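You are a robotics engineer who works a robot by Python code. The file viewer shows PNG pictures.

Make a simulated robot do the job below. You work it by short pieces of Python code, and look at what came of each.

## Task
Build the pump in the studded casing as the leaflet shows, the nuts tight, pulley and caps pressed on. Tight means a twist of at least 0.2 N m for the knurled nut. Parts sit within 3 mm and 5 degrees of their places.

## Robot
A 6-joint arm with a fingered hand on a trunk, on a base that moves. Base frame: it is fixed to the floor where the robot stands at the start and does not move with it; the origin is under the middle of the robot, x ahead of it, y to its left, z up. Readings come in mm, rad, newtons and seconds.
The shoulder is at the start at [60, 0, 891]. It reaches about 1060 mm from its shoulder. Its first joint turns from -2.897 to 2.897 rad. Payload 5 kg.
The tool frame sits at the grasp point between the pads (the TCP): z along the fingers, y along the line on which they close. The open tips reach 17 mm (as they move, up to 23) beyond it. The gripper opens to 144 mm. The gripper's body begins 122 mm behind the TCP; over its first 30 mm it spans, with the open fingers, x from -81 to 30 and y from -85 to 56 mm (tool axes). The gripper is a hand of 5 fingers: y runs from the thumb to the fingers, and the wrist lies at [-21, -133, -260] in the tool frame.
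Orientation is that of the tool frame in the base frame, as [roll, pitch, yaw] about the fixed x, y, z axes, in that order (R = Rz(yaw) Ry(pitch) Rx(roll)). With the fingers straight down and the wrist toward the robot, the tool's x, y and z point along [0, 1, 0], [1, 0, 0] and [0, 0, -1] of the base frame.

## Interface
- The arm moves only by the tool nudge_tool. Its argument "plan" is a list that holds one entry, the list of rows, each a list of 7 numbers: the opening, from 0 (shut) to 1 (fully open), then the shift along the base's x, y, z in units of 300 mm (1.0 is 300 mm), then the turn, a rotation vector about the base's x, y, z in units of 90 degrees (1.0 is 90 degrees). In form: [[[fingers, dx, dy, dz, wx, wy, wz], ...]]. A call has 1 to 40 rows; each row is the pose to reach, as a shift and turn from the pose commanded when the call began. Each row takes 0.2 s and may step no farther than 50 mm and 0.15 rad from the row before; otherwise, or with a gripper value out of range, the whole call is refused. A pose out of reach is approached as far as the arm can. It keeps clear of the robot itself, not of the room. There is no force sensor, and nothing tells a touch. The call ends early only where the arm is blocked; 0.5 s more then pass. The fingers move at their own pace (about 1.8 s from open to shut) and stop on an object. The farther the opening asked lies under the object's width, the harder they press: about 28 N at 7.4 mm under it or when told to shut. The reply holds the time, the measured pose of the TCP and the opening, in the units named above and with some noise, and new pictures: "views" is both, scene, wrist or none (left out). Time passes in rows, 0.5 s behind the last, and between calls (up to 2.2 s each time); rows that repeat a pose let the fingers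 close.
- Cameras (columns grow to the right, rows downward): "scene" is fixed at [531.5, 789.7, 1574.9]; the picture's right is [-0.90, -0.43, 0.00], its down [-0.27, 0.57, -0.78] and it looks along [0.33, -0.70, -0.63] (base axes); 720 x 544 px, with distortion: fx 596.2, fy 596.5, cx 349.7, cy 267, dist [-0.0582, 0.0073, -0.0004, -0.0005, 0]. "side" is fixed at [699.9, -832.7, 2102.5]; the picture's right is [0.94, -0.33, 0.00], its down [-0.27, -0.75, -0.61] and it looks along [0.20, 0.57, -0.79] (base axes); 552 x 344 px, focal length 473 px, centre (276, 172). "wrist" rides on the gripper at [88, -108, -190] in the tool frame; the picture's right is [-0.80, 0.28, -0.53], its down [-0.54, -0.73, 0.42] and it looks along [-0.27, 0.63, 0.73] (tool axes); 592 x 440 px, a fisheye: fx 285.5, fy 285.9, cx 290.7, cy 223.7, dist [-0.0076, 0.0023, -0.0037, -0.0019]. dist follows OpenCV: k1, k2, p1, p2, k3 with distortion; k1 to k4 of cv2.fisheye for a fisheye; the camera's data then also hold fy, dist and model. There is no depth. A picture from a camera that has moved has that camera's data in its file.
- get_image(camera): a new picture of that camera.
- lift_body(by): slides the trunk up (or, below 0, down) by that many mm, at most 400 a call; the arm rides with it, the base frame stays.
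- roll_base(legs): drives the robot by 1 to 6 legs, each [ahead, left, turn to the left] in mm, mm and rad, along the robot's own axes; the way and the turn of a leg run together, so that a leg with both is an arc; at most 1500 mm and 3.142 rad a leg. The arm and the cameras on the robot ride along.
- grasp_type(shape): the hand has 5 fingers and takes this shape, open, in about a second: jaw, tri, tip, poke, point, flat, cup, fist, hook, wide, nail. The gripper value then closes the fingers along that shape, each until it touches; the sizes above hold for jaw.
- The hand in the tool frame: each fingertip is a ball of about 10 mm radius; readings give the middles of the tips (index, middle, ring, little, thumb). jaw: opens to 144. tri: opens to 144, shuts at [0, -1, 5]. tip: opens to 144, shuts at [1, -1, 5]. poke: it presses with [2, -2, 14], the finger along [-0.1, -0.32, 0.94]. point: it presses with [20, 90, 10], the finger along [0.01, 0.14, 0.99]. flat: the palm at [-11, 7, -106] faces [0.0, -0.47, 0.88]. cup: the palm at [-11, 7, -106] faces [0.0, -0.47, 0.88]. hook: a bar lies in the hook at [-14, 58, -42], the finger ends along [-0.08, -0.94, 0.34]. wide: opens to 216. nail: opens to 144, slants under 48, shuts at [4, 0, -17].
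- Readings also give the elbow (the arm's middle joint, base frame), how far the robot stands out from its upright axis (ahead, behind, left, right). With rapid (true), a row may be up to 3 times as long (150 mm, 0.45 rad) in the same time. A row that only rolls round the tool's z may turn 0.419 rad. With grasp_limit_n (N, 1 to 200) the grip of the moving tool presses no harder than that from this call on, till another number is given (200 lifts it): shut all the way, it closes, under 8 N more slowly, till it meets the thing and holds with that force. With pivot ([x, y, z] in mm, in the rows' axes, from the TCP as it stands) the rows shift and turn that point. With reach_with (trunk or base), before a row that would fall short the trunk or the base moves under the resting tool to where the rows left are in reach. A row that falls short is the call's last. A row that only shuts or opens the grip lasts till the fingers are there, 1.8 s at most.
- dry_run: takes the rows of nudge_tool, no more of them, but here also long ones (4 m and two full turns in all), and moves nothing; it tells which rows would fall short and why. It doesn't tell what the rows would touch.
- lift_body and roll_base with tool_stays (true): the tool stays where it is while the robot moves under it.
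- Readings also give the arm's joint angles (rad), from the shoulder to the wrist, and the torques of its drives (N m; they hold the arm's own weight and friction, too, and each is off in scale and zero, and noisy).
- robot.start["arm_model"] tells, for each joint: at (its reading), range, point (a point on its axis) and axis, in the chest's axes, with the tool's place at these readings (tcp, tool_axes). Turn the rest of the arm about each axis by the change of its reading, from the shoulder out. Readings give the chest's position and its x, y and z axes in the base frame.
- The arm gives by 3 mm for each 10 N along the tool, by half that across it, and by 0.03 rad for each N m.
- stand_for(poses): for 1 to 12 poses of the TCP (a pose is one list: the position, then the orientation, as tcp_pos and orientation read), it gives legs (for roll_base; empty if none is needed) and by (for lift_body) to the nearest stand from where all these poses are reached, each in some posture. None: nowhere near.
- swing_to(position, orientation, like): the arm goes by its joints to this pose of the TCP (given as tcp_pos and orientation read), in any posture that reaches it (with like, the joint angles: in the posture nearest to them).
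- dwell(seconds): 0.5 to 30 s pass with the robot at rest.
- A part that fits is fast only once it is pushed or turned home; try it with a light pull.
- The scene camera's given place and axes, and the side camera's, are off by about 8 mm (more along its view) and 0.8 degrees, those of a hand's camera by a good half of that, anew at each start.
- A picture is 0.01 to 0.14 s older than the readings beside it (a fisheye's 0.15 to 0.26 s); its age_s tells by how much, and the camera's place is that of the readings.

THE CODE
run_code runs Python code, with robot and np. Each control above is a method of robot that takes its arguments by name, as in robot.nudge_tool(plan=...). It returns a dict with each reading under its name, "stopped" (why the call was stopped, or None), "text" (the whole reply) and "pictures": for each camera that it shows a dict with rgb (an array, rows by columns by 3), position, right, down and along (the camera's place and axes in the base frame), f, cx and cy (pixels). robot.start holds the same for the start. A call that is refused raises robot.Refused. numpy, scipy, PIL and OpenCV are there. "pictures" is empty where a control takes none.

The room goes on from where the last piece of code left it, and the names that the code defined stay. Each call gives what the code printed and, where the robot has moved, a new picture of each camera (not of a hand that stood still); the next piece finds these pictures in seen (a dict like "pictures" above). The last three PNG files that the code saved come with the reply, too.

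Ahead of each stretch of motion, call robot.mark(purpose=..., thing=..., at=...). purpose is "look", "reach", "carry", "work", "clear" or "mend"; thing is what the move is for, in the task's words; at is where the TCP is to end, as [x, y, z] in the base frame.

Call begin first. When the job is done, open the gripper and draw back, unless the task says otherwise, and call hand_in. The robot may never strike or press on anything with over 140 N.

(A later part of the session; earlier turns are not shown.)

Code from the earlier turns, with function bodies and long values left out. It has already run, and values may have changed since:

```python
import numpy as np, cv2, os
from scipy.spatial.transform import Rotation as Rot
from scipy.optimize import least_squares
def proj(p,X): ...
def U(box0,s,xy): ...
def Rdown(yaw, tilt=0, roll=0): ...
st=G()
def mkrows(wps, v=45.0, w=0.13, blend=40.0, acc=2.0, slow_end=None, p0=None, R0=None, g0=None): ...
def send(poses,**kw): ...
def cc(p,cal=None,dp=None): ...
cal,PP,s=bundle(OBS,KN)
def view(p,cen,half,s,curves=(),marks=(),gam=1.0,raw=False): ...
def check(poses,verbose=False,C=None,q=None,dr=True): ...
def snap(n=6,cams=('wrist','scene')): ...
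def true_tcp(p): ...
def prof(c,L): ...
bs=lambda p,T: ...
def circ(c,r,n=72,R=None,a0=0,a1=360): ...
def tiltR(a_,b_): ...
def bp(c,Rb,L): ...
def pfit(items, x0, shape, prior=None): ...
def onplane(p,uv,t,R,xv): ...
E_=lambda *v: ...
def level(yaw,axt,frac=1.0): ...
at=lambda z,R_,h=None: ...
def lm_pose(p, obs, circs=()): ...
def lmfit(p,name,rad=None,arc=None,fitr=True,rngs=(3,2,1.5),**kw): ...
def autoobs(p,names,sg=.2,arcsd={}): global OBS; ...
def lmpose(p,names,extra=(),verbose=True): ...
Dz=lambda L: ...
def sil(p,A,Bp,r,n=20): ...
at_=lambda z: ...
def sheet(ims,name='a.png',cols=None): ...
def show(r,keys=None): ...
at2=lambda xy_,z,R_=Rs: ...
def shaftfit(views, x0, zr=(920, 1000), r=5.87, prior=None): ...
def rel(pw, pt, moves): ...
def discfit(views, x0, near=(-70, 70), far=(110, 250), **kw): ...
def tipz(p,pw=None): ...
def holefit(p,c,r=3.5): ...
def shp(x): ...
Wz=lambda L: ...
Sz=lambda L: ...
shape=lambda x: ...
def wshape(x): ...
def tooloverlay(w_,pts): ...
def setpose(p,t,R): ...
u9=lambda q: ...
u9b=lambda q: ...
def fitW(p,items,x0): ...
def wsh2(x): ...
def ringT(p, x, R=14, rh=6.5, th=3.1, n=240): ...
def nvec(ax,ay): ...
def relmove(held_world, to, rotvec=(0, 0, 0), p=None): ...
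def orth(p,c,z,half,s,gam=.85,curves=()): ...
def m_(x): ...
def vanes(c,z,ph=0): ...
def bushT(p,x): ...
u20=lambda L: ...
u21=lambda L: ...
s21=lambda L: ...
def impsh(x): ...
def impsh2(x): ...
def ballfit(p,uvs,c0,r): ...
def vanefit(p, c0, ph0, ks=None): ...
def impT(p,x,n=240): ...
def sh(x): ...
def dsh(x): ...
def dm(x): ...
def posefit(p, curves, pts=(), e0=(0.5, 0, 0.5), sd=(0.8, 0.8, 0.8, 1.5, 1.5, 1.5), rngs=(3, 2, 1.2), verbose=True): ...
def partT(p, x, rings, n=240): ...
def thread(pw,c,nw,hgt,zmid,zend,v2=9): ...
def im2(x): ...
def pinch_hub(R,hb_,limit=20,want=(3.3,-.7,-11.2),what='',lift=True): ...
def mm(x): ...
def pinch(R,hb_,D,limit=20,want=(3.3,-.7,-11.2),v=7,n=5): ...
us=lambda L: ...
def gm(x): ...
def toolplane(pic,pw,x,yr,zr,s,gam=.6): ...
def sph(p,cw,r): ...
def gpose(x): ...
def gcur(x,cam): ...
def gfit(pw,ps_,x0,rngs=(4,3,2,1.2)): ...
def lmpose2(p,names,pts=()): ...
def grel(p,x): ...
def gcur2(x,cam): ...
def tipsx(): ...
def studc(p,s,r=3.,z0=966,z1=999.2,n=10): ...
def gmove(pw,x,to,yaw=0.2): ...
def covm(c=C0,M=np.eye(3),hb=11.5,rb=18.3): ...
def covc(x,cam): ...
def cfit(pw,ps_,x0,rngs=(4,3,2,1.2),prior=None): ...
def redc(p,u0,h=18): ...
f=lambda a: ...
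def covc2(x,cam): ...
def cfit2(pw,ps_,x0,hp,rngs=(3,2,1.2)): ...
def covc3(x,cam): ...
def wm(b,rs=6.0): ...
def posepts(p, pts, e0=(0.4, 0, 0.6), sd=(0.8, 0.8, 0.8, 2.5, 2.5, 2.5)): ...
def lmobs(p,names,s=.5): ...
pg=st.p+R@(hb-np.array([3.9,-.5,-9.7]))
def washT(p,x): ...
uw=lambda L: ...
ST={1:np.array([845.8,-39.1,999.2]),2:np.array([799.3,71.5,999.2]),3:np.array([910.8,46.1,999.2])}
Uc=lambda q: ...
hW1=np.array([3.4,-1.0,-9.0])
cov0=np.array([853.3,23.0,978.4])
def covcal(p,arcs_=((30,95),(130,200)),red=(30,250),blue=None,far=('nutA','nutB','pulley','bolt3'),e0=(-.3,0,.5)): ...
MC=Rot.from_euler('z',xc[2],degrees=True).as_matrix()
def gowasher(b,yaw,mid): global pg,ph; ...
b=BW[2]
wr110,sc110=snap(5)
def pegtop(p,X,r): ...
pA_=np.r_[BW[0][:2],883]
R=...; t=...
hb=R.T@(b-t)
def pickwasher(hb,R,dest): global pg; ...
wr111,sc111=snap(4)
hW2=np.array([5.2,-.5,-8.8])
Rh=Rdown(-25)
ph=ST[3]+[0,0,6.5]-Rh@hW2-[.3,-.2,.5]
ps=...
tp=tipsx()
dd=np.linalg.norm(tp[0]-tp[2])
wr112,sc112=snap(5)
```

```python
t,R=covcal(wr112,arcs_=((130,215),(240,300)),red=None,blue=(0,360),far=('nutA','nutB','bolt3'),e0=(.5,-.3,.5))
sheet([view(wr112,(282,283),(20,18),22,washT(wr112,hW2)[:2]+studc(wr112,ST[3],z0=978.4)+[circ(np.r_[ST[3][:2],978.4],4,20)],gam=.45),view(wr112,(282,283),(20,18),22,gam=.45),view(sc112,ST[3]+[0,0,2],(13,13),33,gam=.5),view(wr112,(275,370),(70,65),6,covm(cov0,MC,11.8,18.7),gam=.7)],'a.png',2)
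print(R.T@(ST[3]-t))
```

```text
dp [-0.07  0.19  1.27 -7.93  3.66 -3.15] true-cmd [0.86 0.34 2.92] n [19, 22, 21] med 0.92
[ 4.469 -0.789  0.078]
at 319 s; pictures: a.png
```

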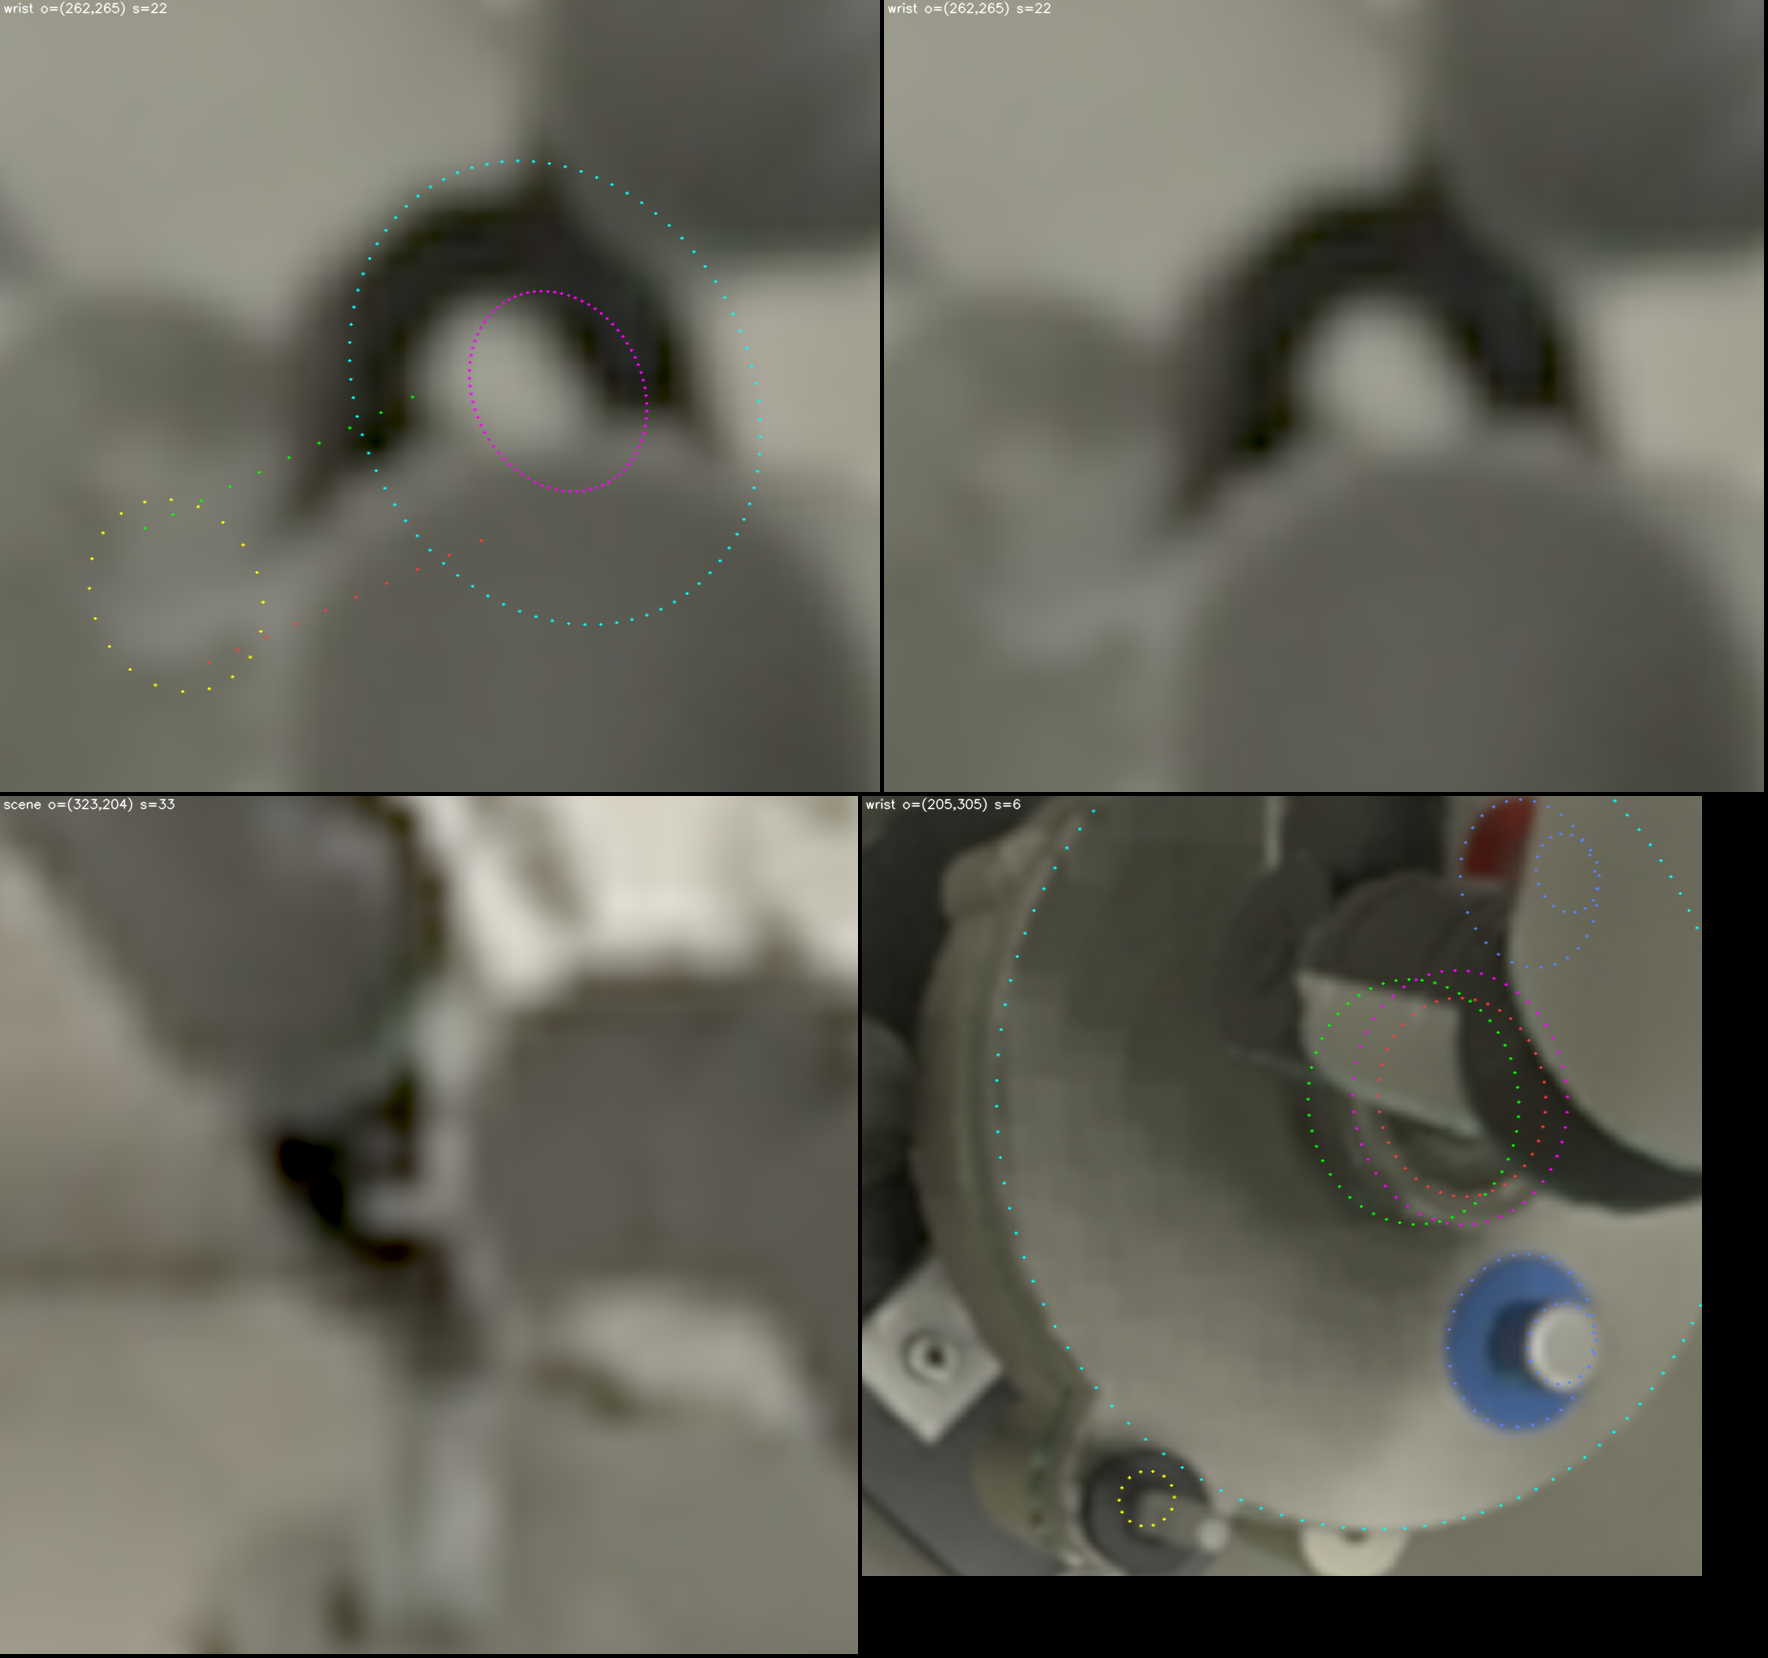

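```python
lmpose(wr112,['nutA','nutB','pulley','bolt3','bolt1']); t,R=true_tcp(wr112)
def threadw(t,R,s,hW_):
    sT=R.T@(s-t); d=R@np.r_[(sT-hW_)[:2],0]; print(sT,d)
    pA=st.p+d+[0,0,-1]; Rr=st.R.copy(); pB=pA.copy(); pB[2]=st.p[2]-(sT[2]+9.0)-6
    r=send(mkrows([(pA,Rr,0),(pB,Rr,0)],v=2.2,blend=.5,acc=1))
    tp=tipsx(); dd=np.linalg.norm(tp[0]-tp[2]); print(tp,dd)
threadw(t,R,ST[3]+[.1,0,0],np.array([6.1,-.6,-8.8]))
wr113,sc113=snap(4)
sheet([view(wr113,(282,283),(20,18),22,gam=.45),view(sc113,ST[3]+[0,0,-3],(13,13),30,gam=.5)],'a.png',2)
```

```text
dp [ 0.29 -1.   -0.89 -0.59  0.02 -1.33] res [ 0.   0.2 -0.1  0.1  0.3 -1.5 -0.  -0.2 -0.   0.1] true-cmd [ 1.23 -0.85  0.76]
[ 5.439 -1.531 -2.046] [-1.123 -0.205  0.002]
t 321.4 tcp [907.6, 40.9, 984.9] yaw -25.1 gap 7.0 q [-0.96  0.45  1.82 -1.1   1.27  1.75] tq [ -0.7 -16.6 -15.9  -1.1   0.   -0.1] chest 1180.2 tips [5.3, 10.8, -17.7] [-12.6, -3.6, -83.0] [3.7, -12.6, -18.5]
  rows 8 err [-0.  -0.3  1.5] [ 0.002  0.001 -0.003]
[[  5.1  11.3 -17.6]
 [-12.4  -2.6 -83.6]
 [  3.9 -12.5 -19.6]] 23.91401262858243
  cam-tcp err [ 1.65 -0.12  2.21] [ 0.001 -0.    -0.   ]
at 321 s; pictures: scene, wrist, side, a.png
```

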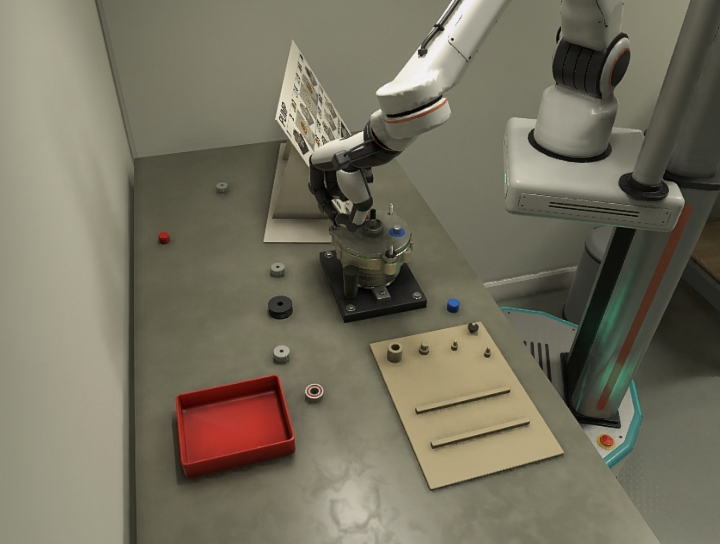

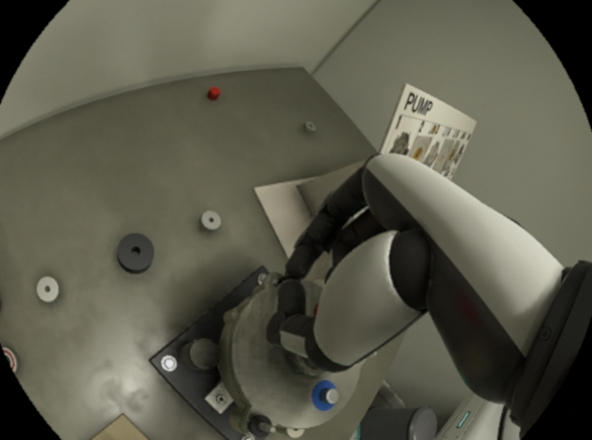

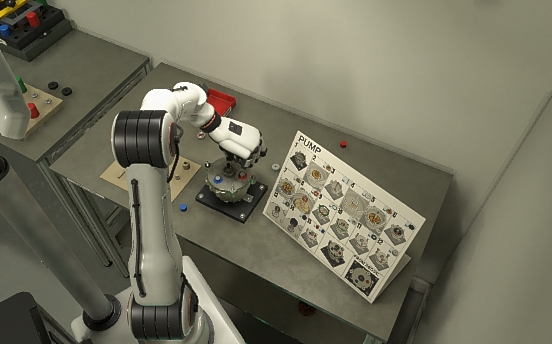

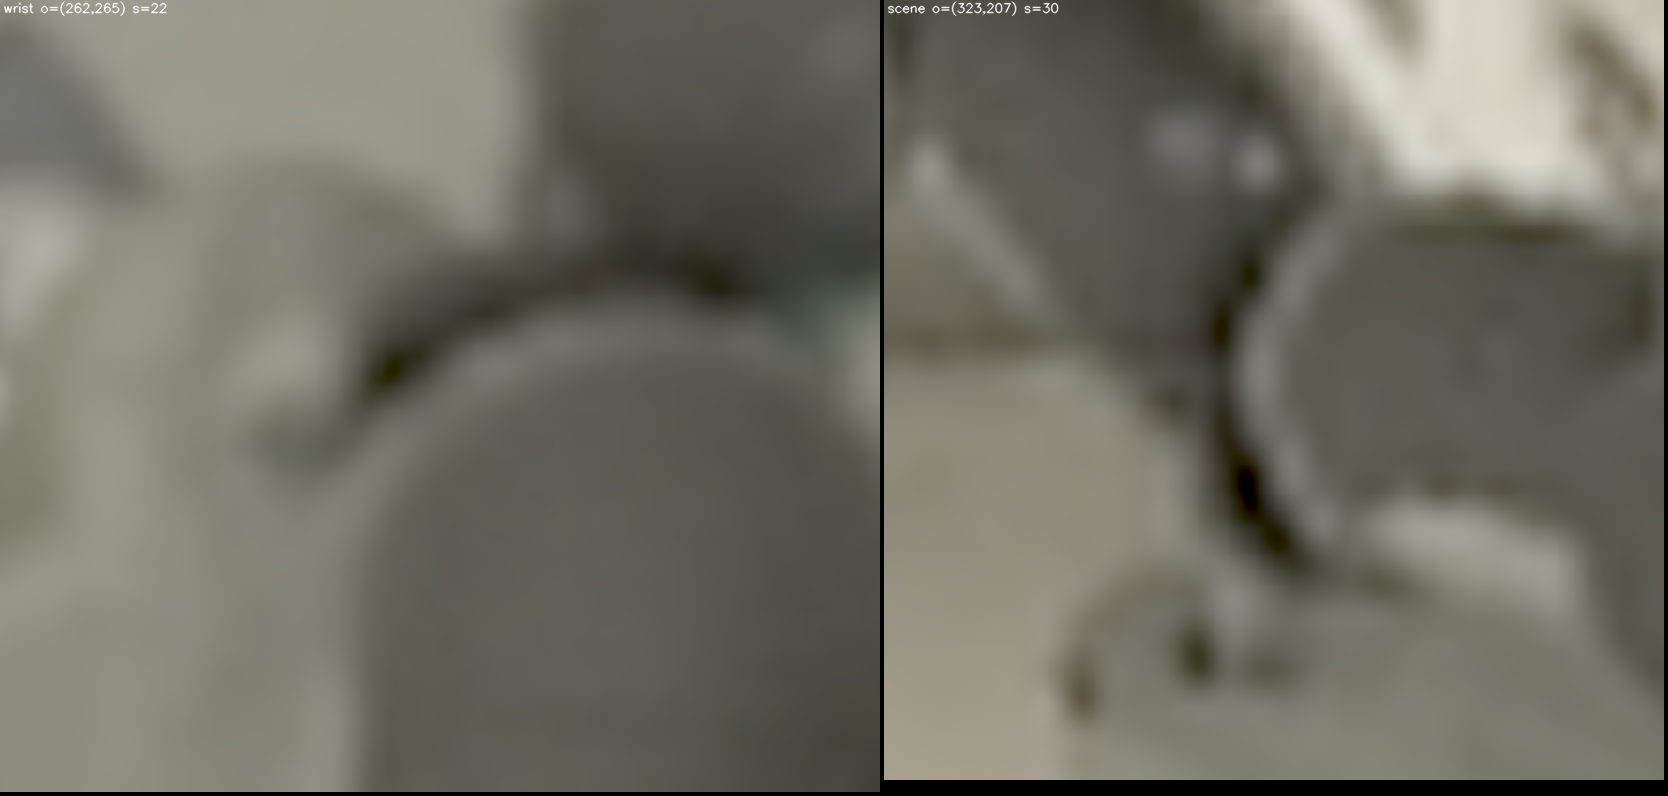

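```python
w,s_,sd_=snap(10,('wrist','scene','side')); lmpose(w,['nutA','nutB','pulley','bolt3','bolt1']); t,R=true_tcp(w)
tp=tipsx(); print(tp, R.T@(ST[3]-t))
Mv=R@np.array([[1,0,0],[0,0,1],[0,-1,0.]]).T
cw=t+R@np.array([4,-4.8,-13.])
cv=[circ(cw,8.6,40,R@np.array([[1,0,0],[0,0,-1],[0,1,0.]])),np.vstack(studc(w,ST[3],z0=978.4))]
sheet([view(w,(284,283),(26,22),17,gam=.5),view(s_,ST[3]+[0,0,-5],(20,17),22,gam=.5),view(w,(284,283),(26,22),17,cv+[sph(w,t+R@tp[0],9.3),sph(w,t+R@tp[2],10)],gam=.5),view(s_,ST[3]+[0,0,-5],(20,17),22,[cv[0],np.vstack(studc(s_,ST[3],z0=978.4)),sph(s_,t+R@tp[0],9.3),sph(s_,t+R@tp[2],10)],gam=.5)],'a.png',2)
```

```text
cam-tcp err [ 1.65 -0.12  2.21] [ 0.001 -0.    -0.   ]
dp [-0.32 -0.53 -2.17 -0.08  1.   -0.42] res [-0.   0.1 -0.1  0.1  0.4 -1.5  0.  -0.1 -0.1  0.1] true-cmd [ 1.33 -0.66  0.04]
[[  5.1  11.3 -17.6]
 [-12.4  -2.6 -83.6]
 [  3.9 -12.5 -19.6]] [  5.844  -0.715 -15.71 ]
at 321 s; pictures: scene, wrist, side, a.png
```

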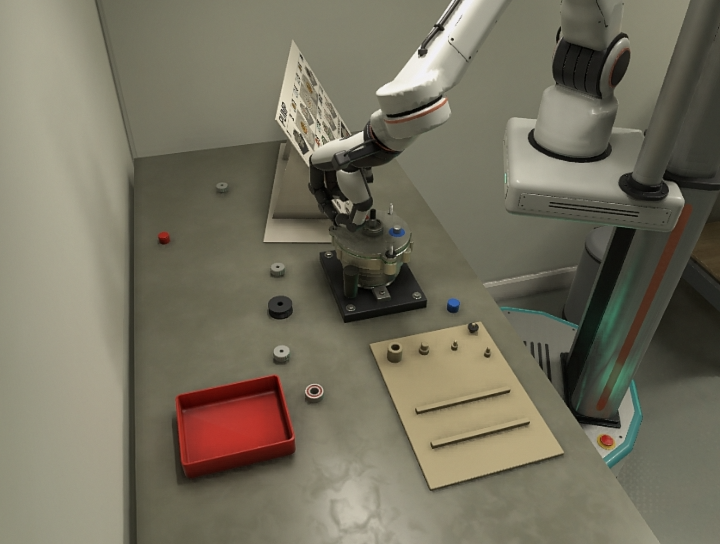

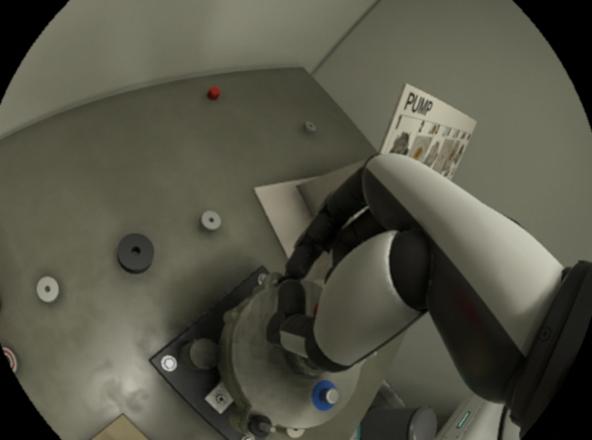

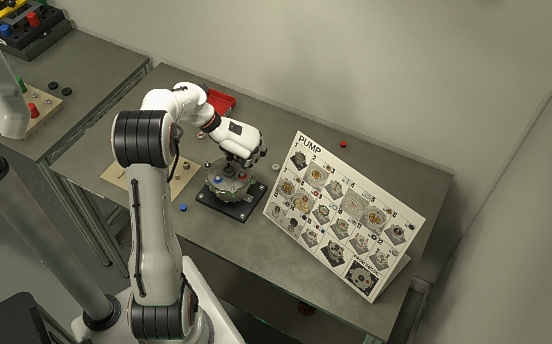

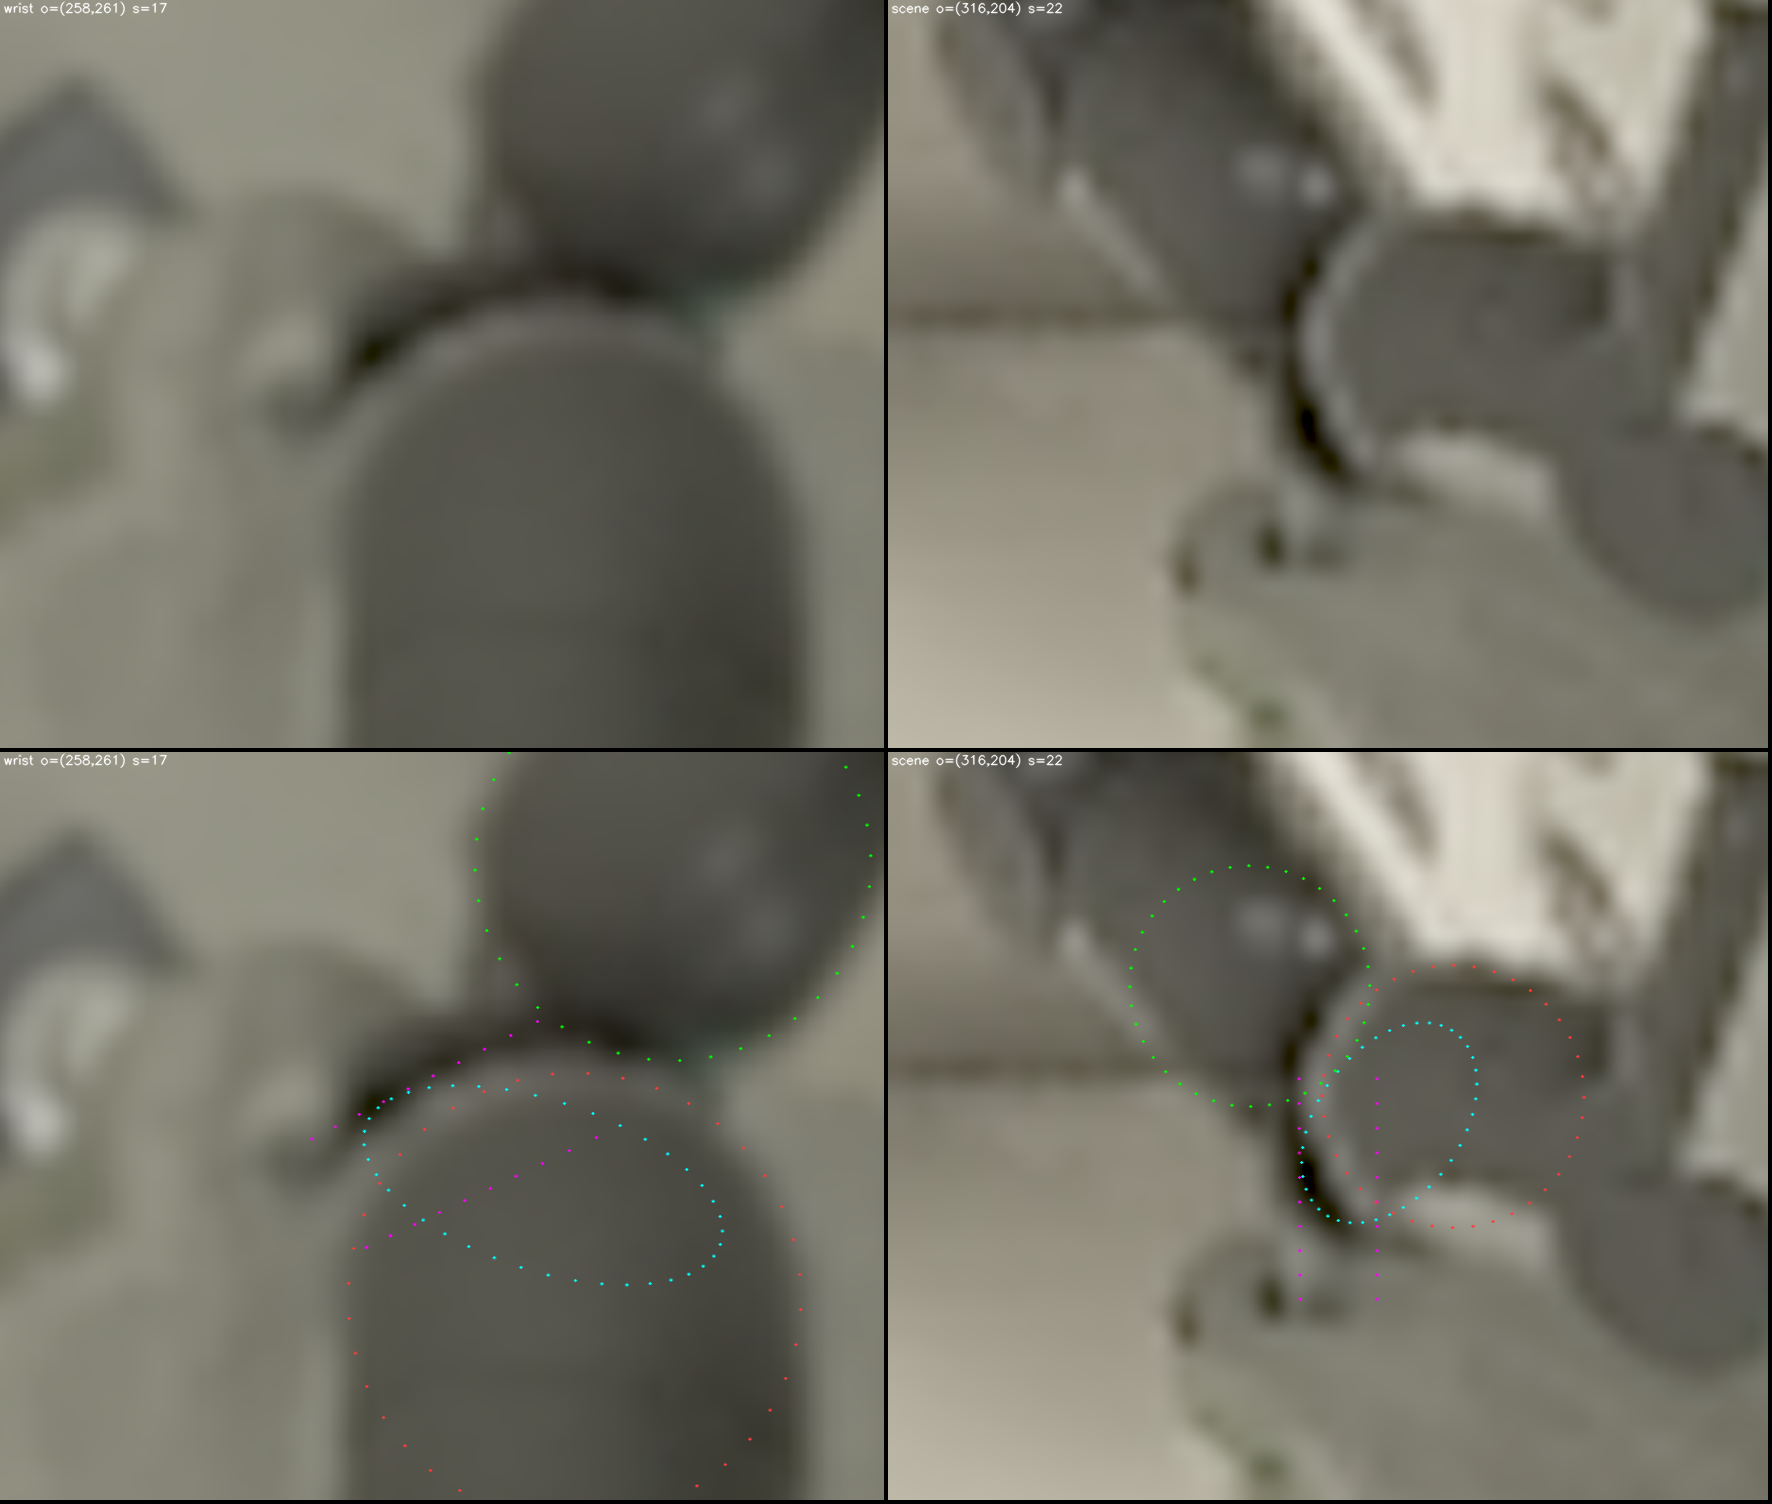

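```python
robot.mark(purpose="mend",thing="black washer",at=[850,195,857])
r=send(mkrows([(st.p+[0,0,16],None,0)],v=2.2,acc=1.2),grasp_limit_n=9)
tp=tipsx(); dd=np.linalg.norm(tp[0]-tp[2]); print(tp,dd)
wr114,sc114=snap(6)
sheet([view(wr114,(284,283),(26,22),17,gam=.5),view(sc114,ST[3]+[0,0,3],(20,17),22,gam=.5)],'a.png',2)
```

```text
t 323.4 tcp [909.9, 40.9, 999.6] yaw -25.1 gap 0.0 q [-0.96  0.43  1.82 -1.1   1.3   1.72] tq [  0.  -17.3 -17.3  -1.6   0.1  -0. ] chest 1180.2 tips [5.0, 9.1, -16.0] [-12.4, -3.7, -79.9] [2.4, -10.3, -18.4]
  rows 9 err [ 2.3 -0.3  0.2] [-0.     0.002 -0.003]
[[  5.1   9.  -16.6]
 [-12.   -3.9 -80.6]
 [  2.5 -10.7 -18.6]] 19.971229306179428
  cam-tcp err [0.49 0.59 1.48] [ 0.001  0.002 -0.001]
at 323 s; pictures: scene, wrist, side, a.png
```

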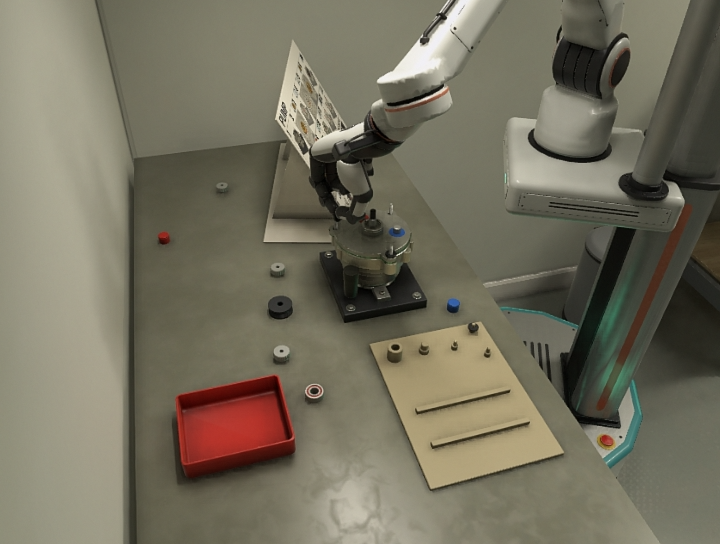

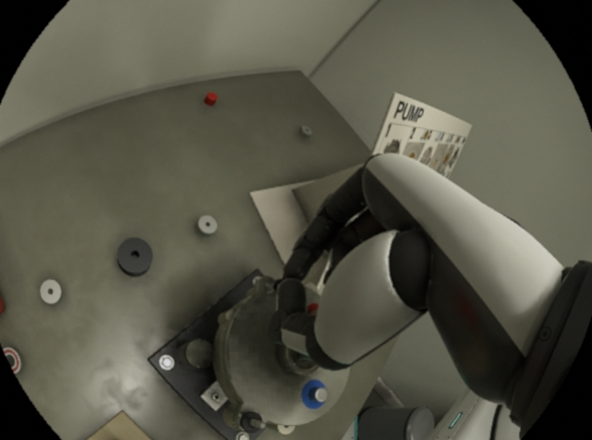

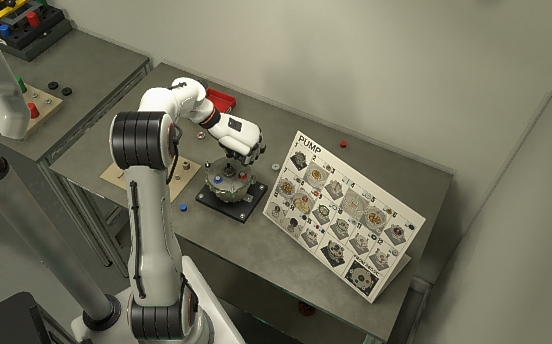

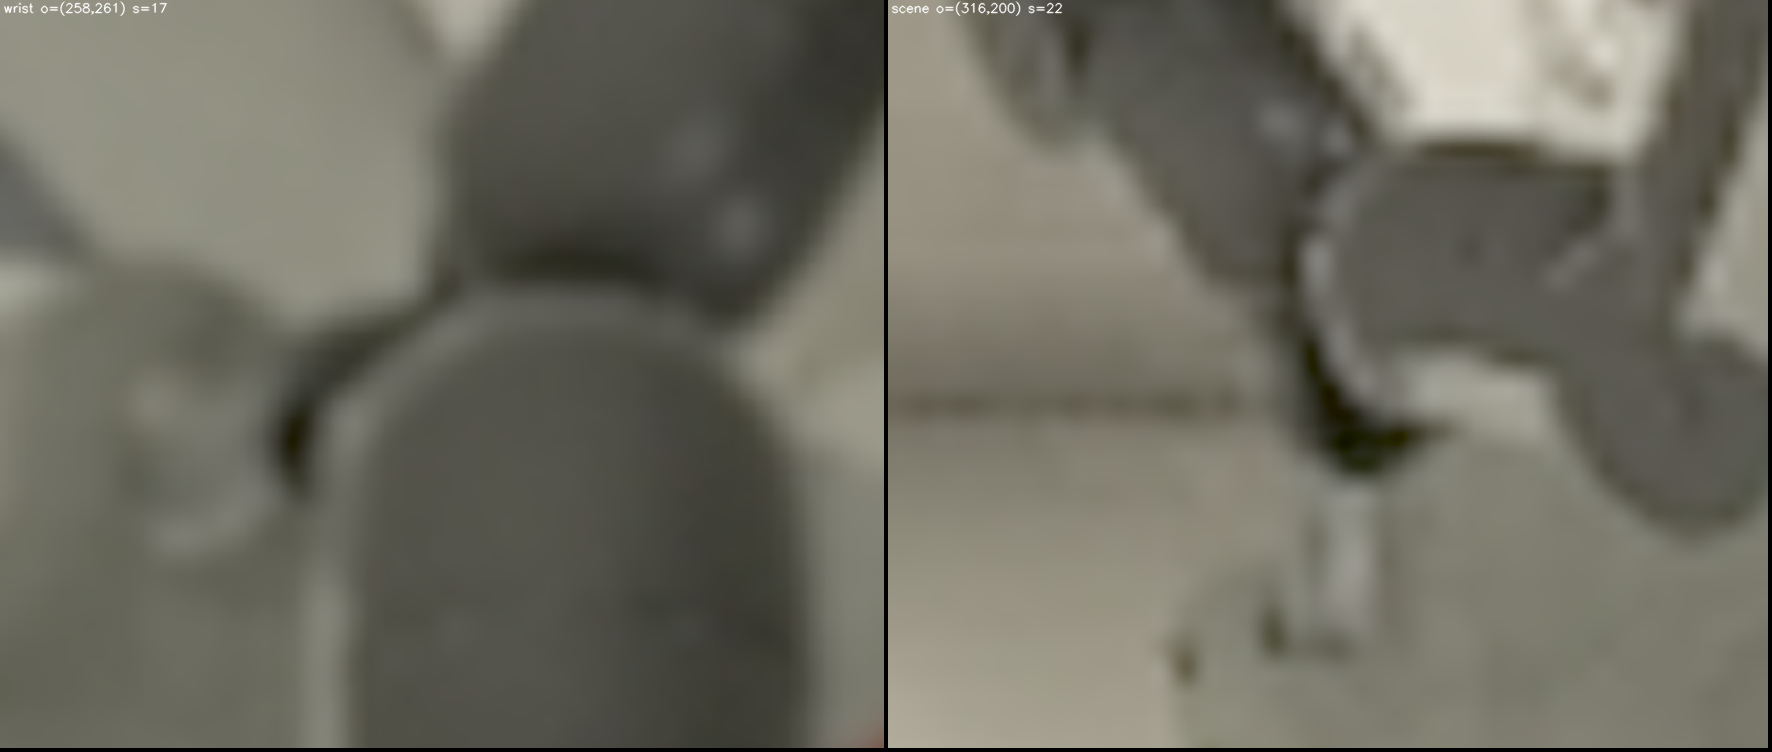

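```python
lmpose(wr114,['nutA','nutB','pulley','bolt3','bolt1']); t,R=true_tcp(wr114); print(R.T@(ST[3]-t))
uw=lambda L:[U((258,261),17,q) for q in L]; us=lambda L:[U((316,200),22,(q[0]-888,q[1])) for q in L]
W_=uw([(425,293),(370,315),(310,345),(275,400),(270,450),(295,500)]); S_=us([(1288,340),(1297,400),(1320,455),(1365,482),(1405,462)])
def wsil(x,p):
    n_=Rot.from_euler('xy',x[3:5],degrees=True).as_matrix(); M=R@n_; c=t+R@x[:3]
    return [circ(c+M[:,2]*s*1.3,8.6,90,M) for s in (1,-1)]
from scipy.spatial import ConvexHull
def res(x):
    r=[]
    for p,L in ((wr114,W_),(sc114,S_)):
        uv=proj(qq[id(p)],np.vstack(wsil(x,p))); E=ConvexHull(uv).equations
        r+=[(E[:,:2]@u+E[:,2]).max() for u in L]
    return np.array(r)
qq={id(p):cc(p) for p in (wr114,sc114)}
sols=[]
for a in (-70,-45,-20,20,45,70,90):
    for b_ in (-25,0,25):
        x0=np.array([4.5,-1,-6,a,b_]); s=least_squares(lambda x:np.r_[res(x),(x-x0)/np.array([8,8,8,150,150])],x0); sols.append((round(float(np.sqrt(np.mean(res(s.x)**2))),2),s.x.round(1).tolist()))
sols.sort(); 
for s in sols[:12]: print(s)
x=np.array(sols[0][1]); cv=wsil(x,None)
sheet([view(wr114,(284,283),(26,22),17,cv+[np.vstack(studc(wr114,ST[3],z0=978.4))],gam=.5),view(sc114,ST[3]+[0,0,3],(20,17),22,cv+[np.vstack(studc(sc114,ST[3],z0=978.4))],gam=.5)],'a.png',2)
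```

```text
dp [ 0.45 -1.23 -2.83 -0.76  0.12  1.35] res [ 0.   0.1 -0.   0.3  0.3 -1.4  0.   0.  -0.4 -0.2] true-cmd [ 0.94 -0.64 -1.34]
[ 5.987 -0.334 -1.101]
(0.24, [5.9, -2.6, -6.8, -55.4, 50.0])
(0.24, [5.9, -2.6, -6.8, 124.1, 49.7])
(0.24, [5.9, -2.6, -6.8, 124.2, 49.8])
(0.24, [5.9, -2.6, -6.8, 124.2, 50.0])
(0.24, [6.0, -2.5, -6.8, -55.7, 50.8])
(0.24, [6.0, -2.5, -6.8, 124.2, 51.1])
(0.24, [6.0, -2.5, -6.8, 124.3, 51.0])
(0.24, [6.0, -2.5, -6.7, -55.6, 51.1])
(0.24, [6.0, -2.5, -6.7, -55.5, 51.2])
(0.24, [6.0, -2.5, -6.7, -55.3, 51.2])
(0.24, [6.0, -2.5, -6.7, -55.3, 51.3])
(0.24, [6.0, -2.5, -6.7, -55.1, 51.4])
at 323 s; pictures: a.png
```

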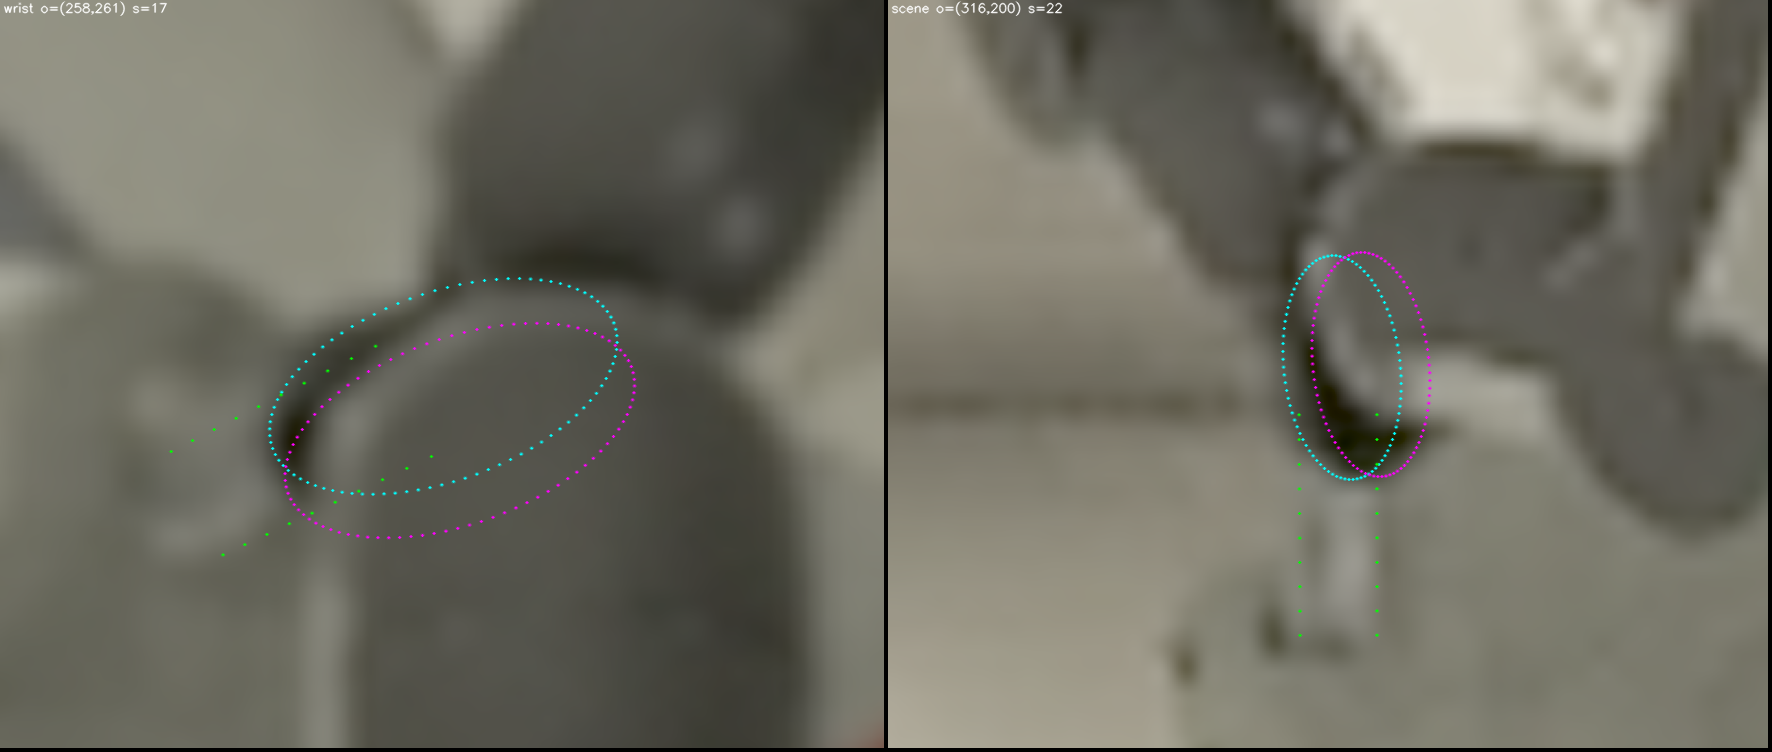

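```python
Rr=st.R.copy(); pD=np.array([865,208,862.8])
ps=mkrows([(st.p+[0,4,7],None,0),((905,120,1005),None,0),((868,205,975),None,0),(pD+[0,0,6],None,0)],v=22,blend=[4,30,40],acc=3,slow_end=(12,7))
check(ps); print(np.array([p for p,_,_ in ps]).round(0).tolist())
r=send(ps)
wr115,sc115=snap(4)
sheet([view(wr115,(284,283),(26,22),17,gam=.5),view(sc115,pD+[0,0,12],(20,17),22,gam=.5)],'a.png',2)
```

```text
n 18 min clear [219  57 216] max dq 0.08 min|q6| 1.3 q end [-1.11  1.01  0.    1.18 -1.09  1.44  1.73]
every row is in reach
[[908.0, 43.0, 1003.0], [907.0, 52.0, 1006.0], [907.0, 70.0, 1006.0], [906.0, 91.0, 1006.0], [904.0, 112.0, 1004.0], [899.0, 132.0, 1000.0], [891.0, 151.0, 994.0], [883.0, 170.0, 987.0], [876.0, 187.0, 978.0], [870.0, 200.0, 962.0], [867.0, 206.0, 942.0], [866.0, 207.0, 921.0], [866.0, 207.0, 901.0], [866.0, 207.0, 887.0], [865.0, 208.0, 879.0], [865.0, 208.0, 873.0], [865.0, 208.0, 870.0], [865.0, 208.0, 869.0]]
t 327.6 tcp [866.7, 208.2, 868.8] yaw -25.1 gap 0.0 q [-1.11  1.    1.18 -1.08  1.44  1.72] tq [ -0.4 -24.2 -16.8  -1.8   0.2   0. ] chest 1180.2 tips [4.6, 9.4, -16.0] [-11.5, -4.3, -80.3] [4.7, -11.5, -18.2]
  rows 18 err [1.7 0.2 0. ] [-0.     0.002 -0.003]
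  cam-tcp err [1.66 0.4  2.38] [-0.002 -0.    -0.   ]
at 328 s; pictures: scene, wrist, side, a.png
```

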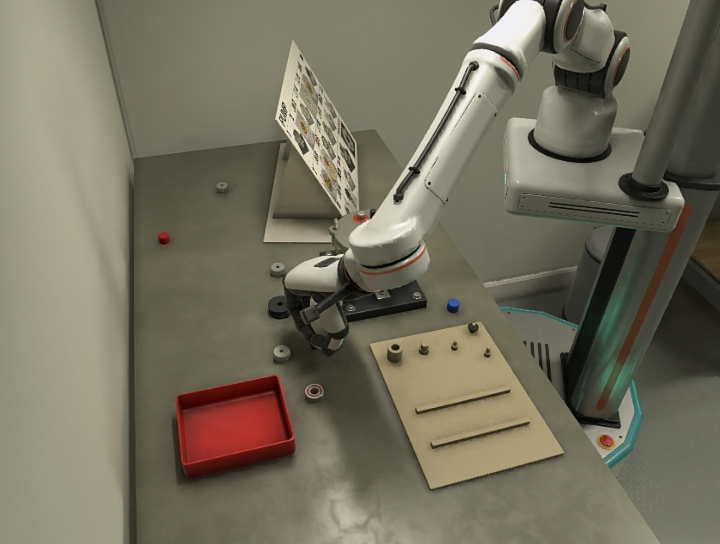

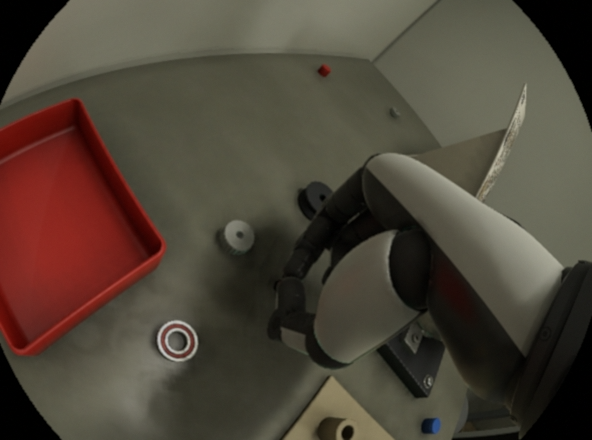

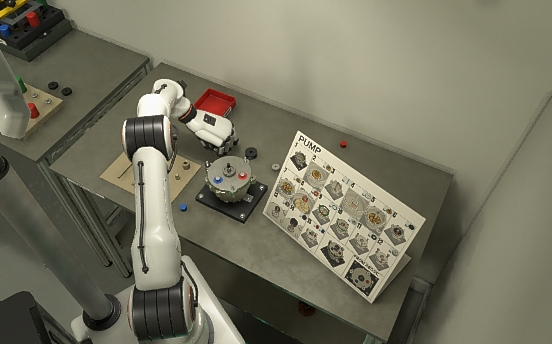

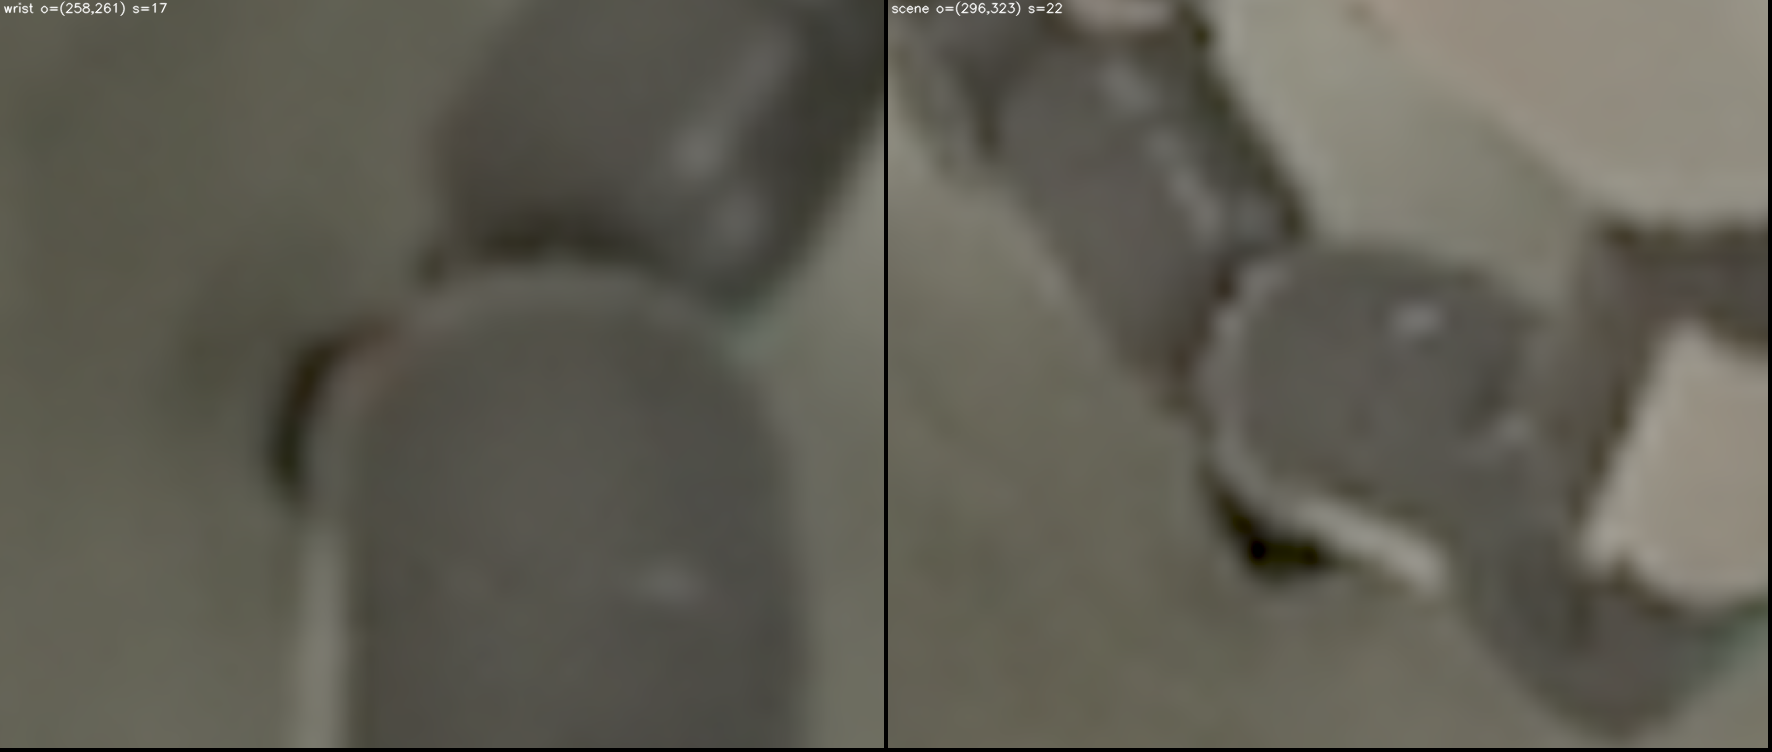

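```python
pD2=pD+[0,0,-1.0]
r=send(mkrows([(pD2,None,0)],v=3,acc=1)+[(pD2,Rr,14),(pD2,Rr,28),(pD2,Rr,28)],grasp_limit_n=20)
wr116,sc116=snap(5)
sheet([view(wr116,(284,283),(36,32),12,gam=.6),view(sc116,pD+[0,0,6],(26,22),17,gam=.6)],'a.png',2)
```

```text
t 330.3 tcp [864.8, 208.4, 861.3] yaw -25.1 gap 27.3 q [-1.11  1.02  1.18 -1.08  1.43  1.73] tq [ -0.4 -24.5 -17.   -1.7   0.1   0. ] chest 1180.2 tips [3.0, 23.8, -14.6] [-11.5, -4.9, -66.8] [2.5, -24.9, -18.3]
  rows 7 err [-0.2  0.4 -0.5] [-0.     0.002 -0.003]
  cam-tcp err [ 0.05 -0.26  1.56] [-0.001  0.001 -0.001]
at 330 s; pictures: scene, wrist, side, a.png
```

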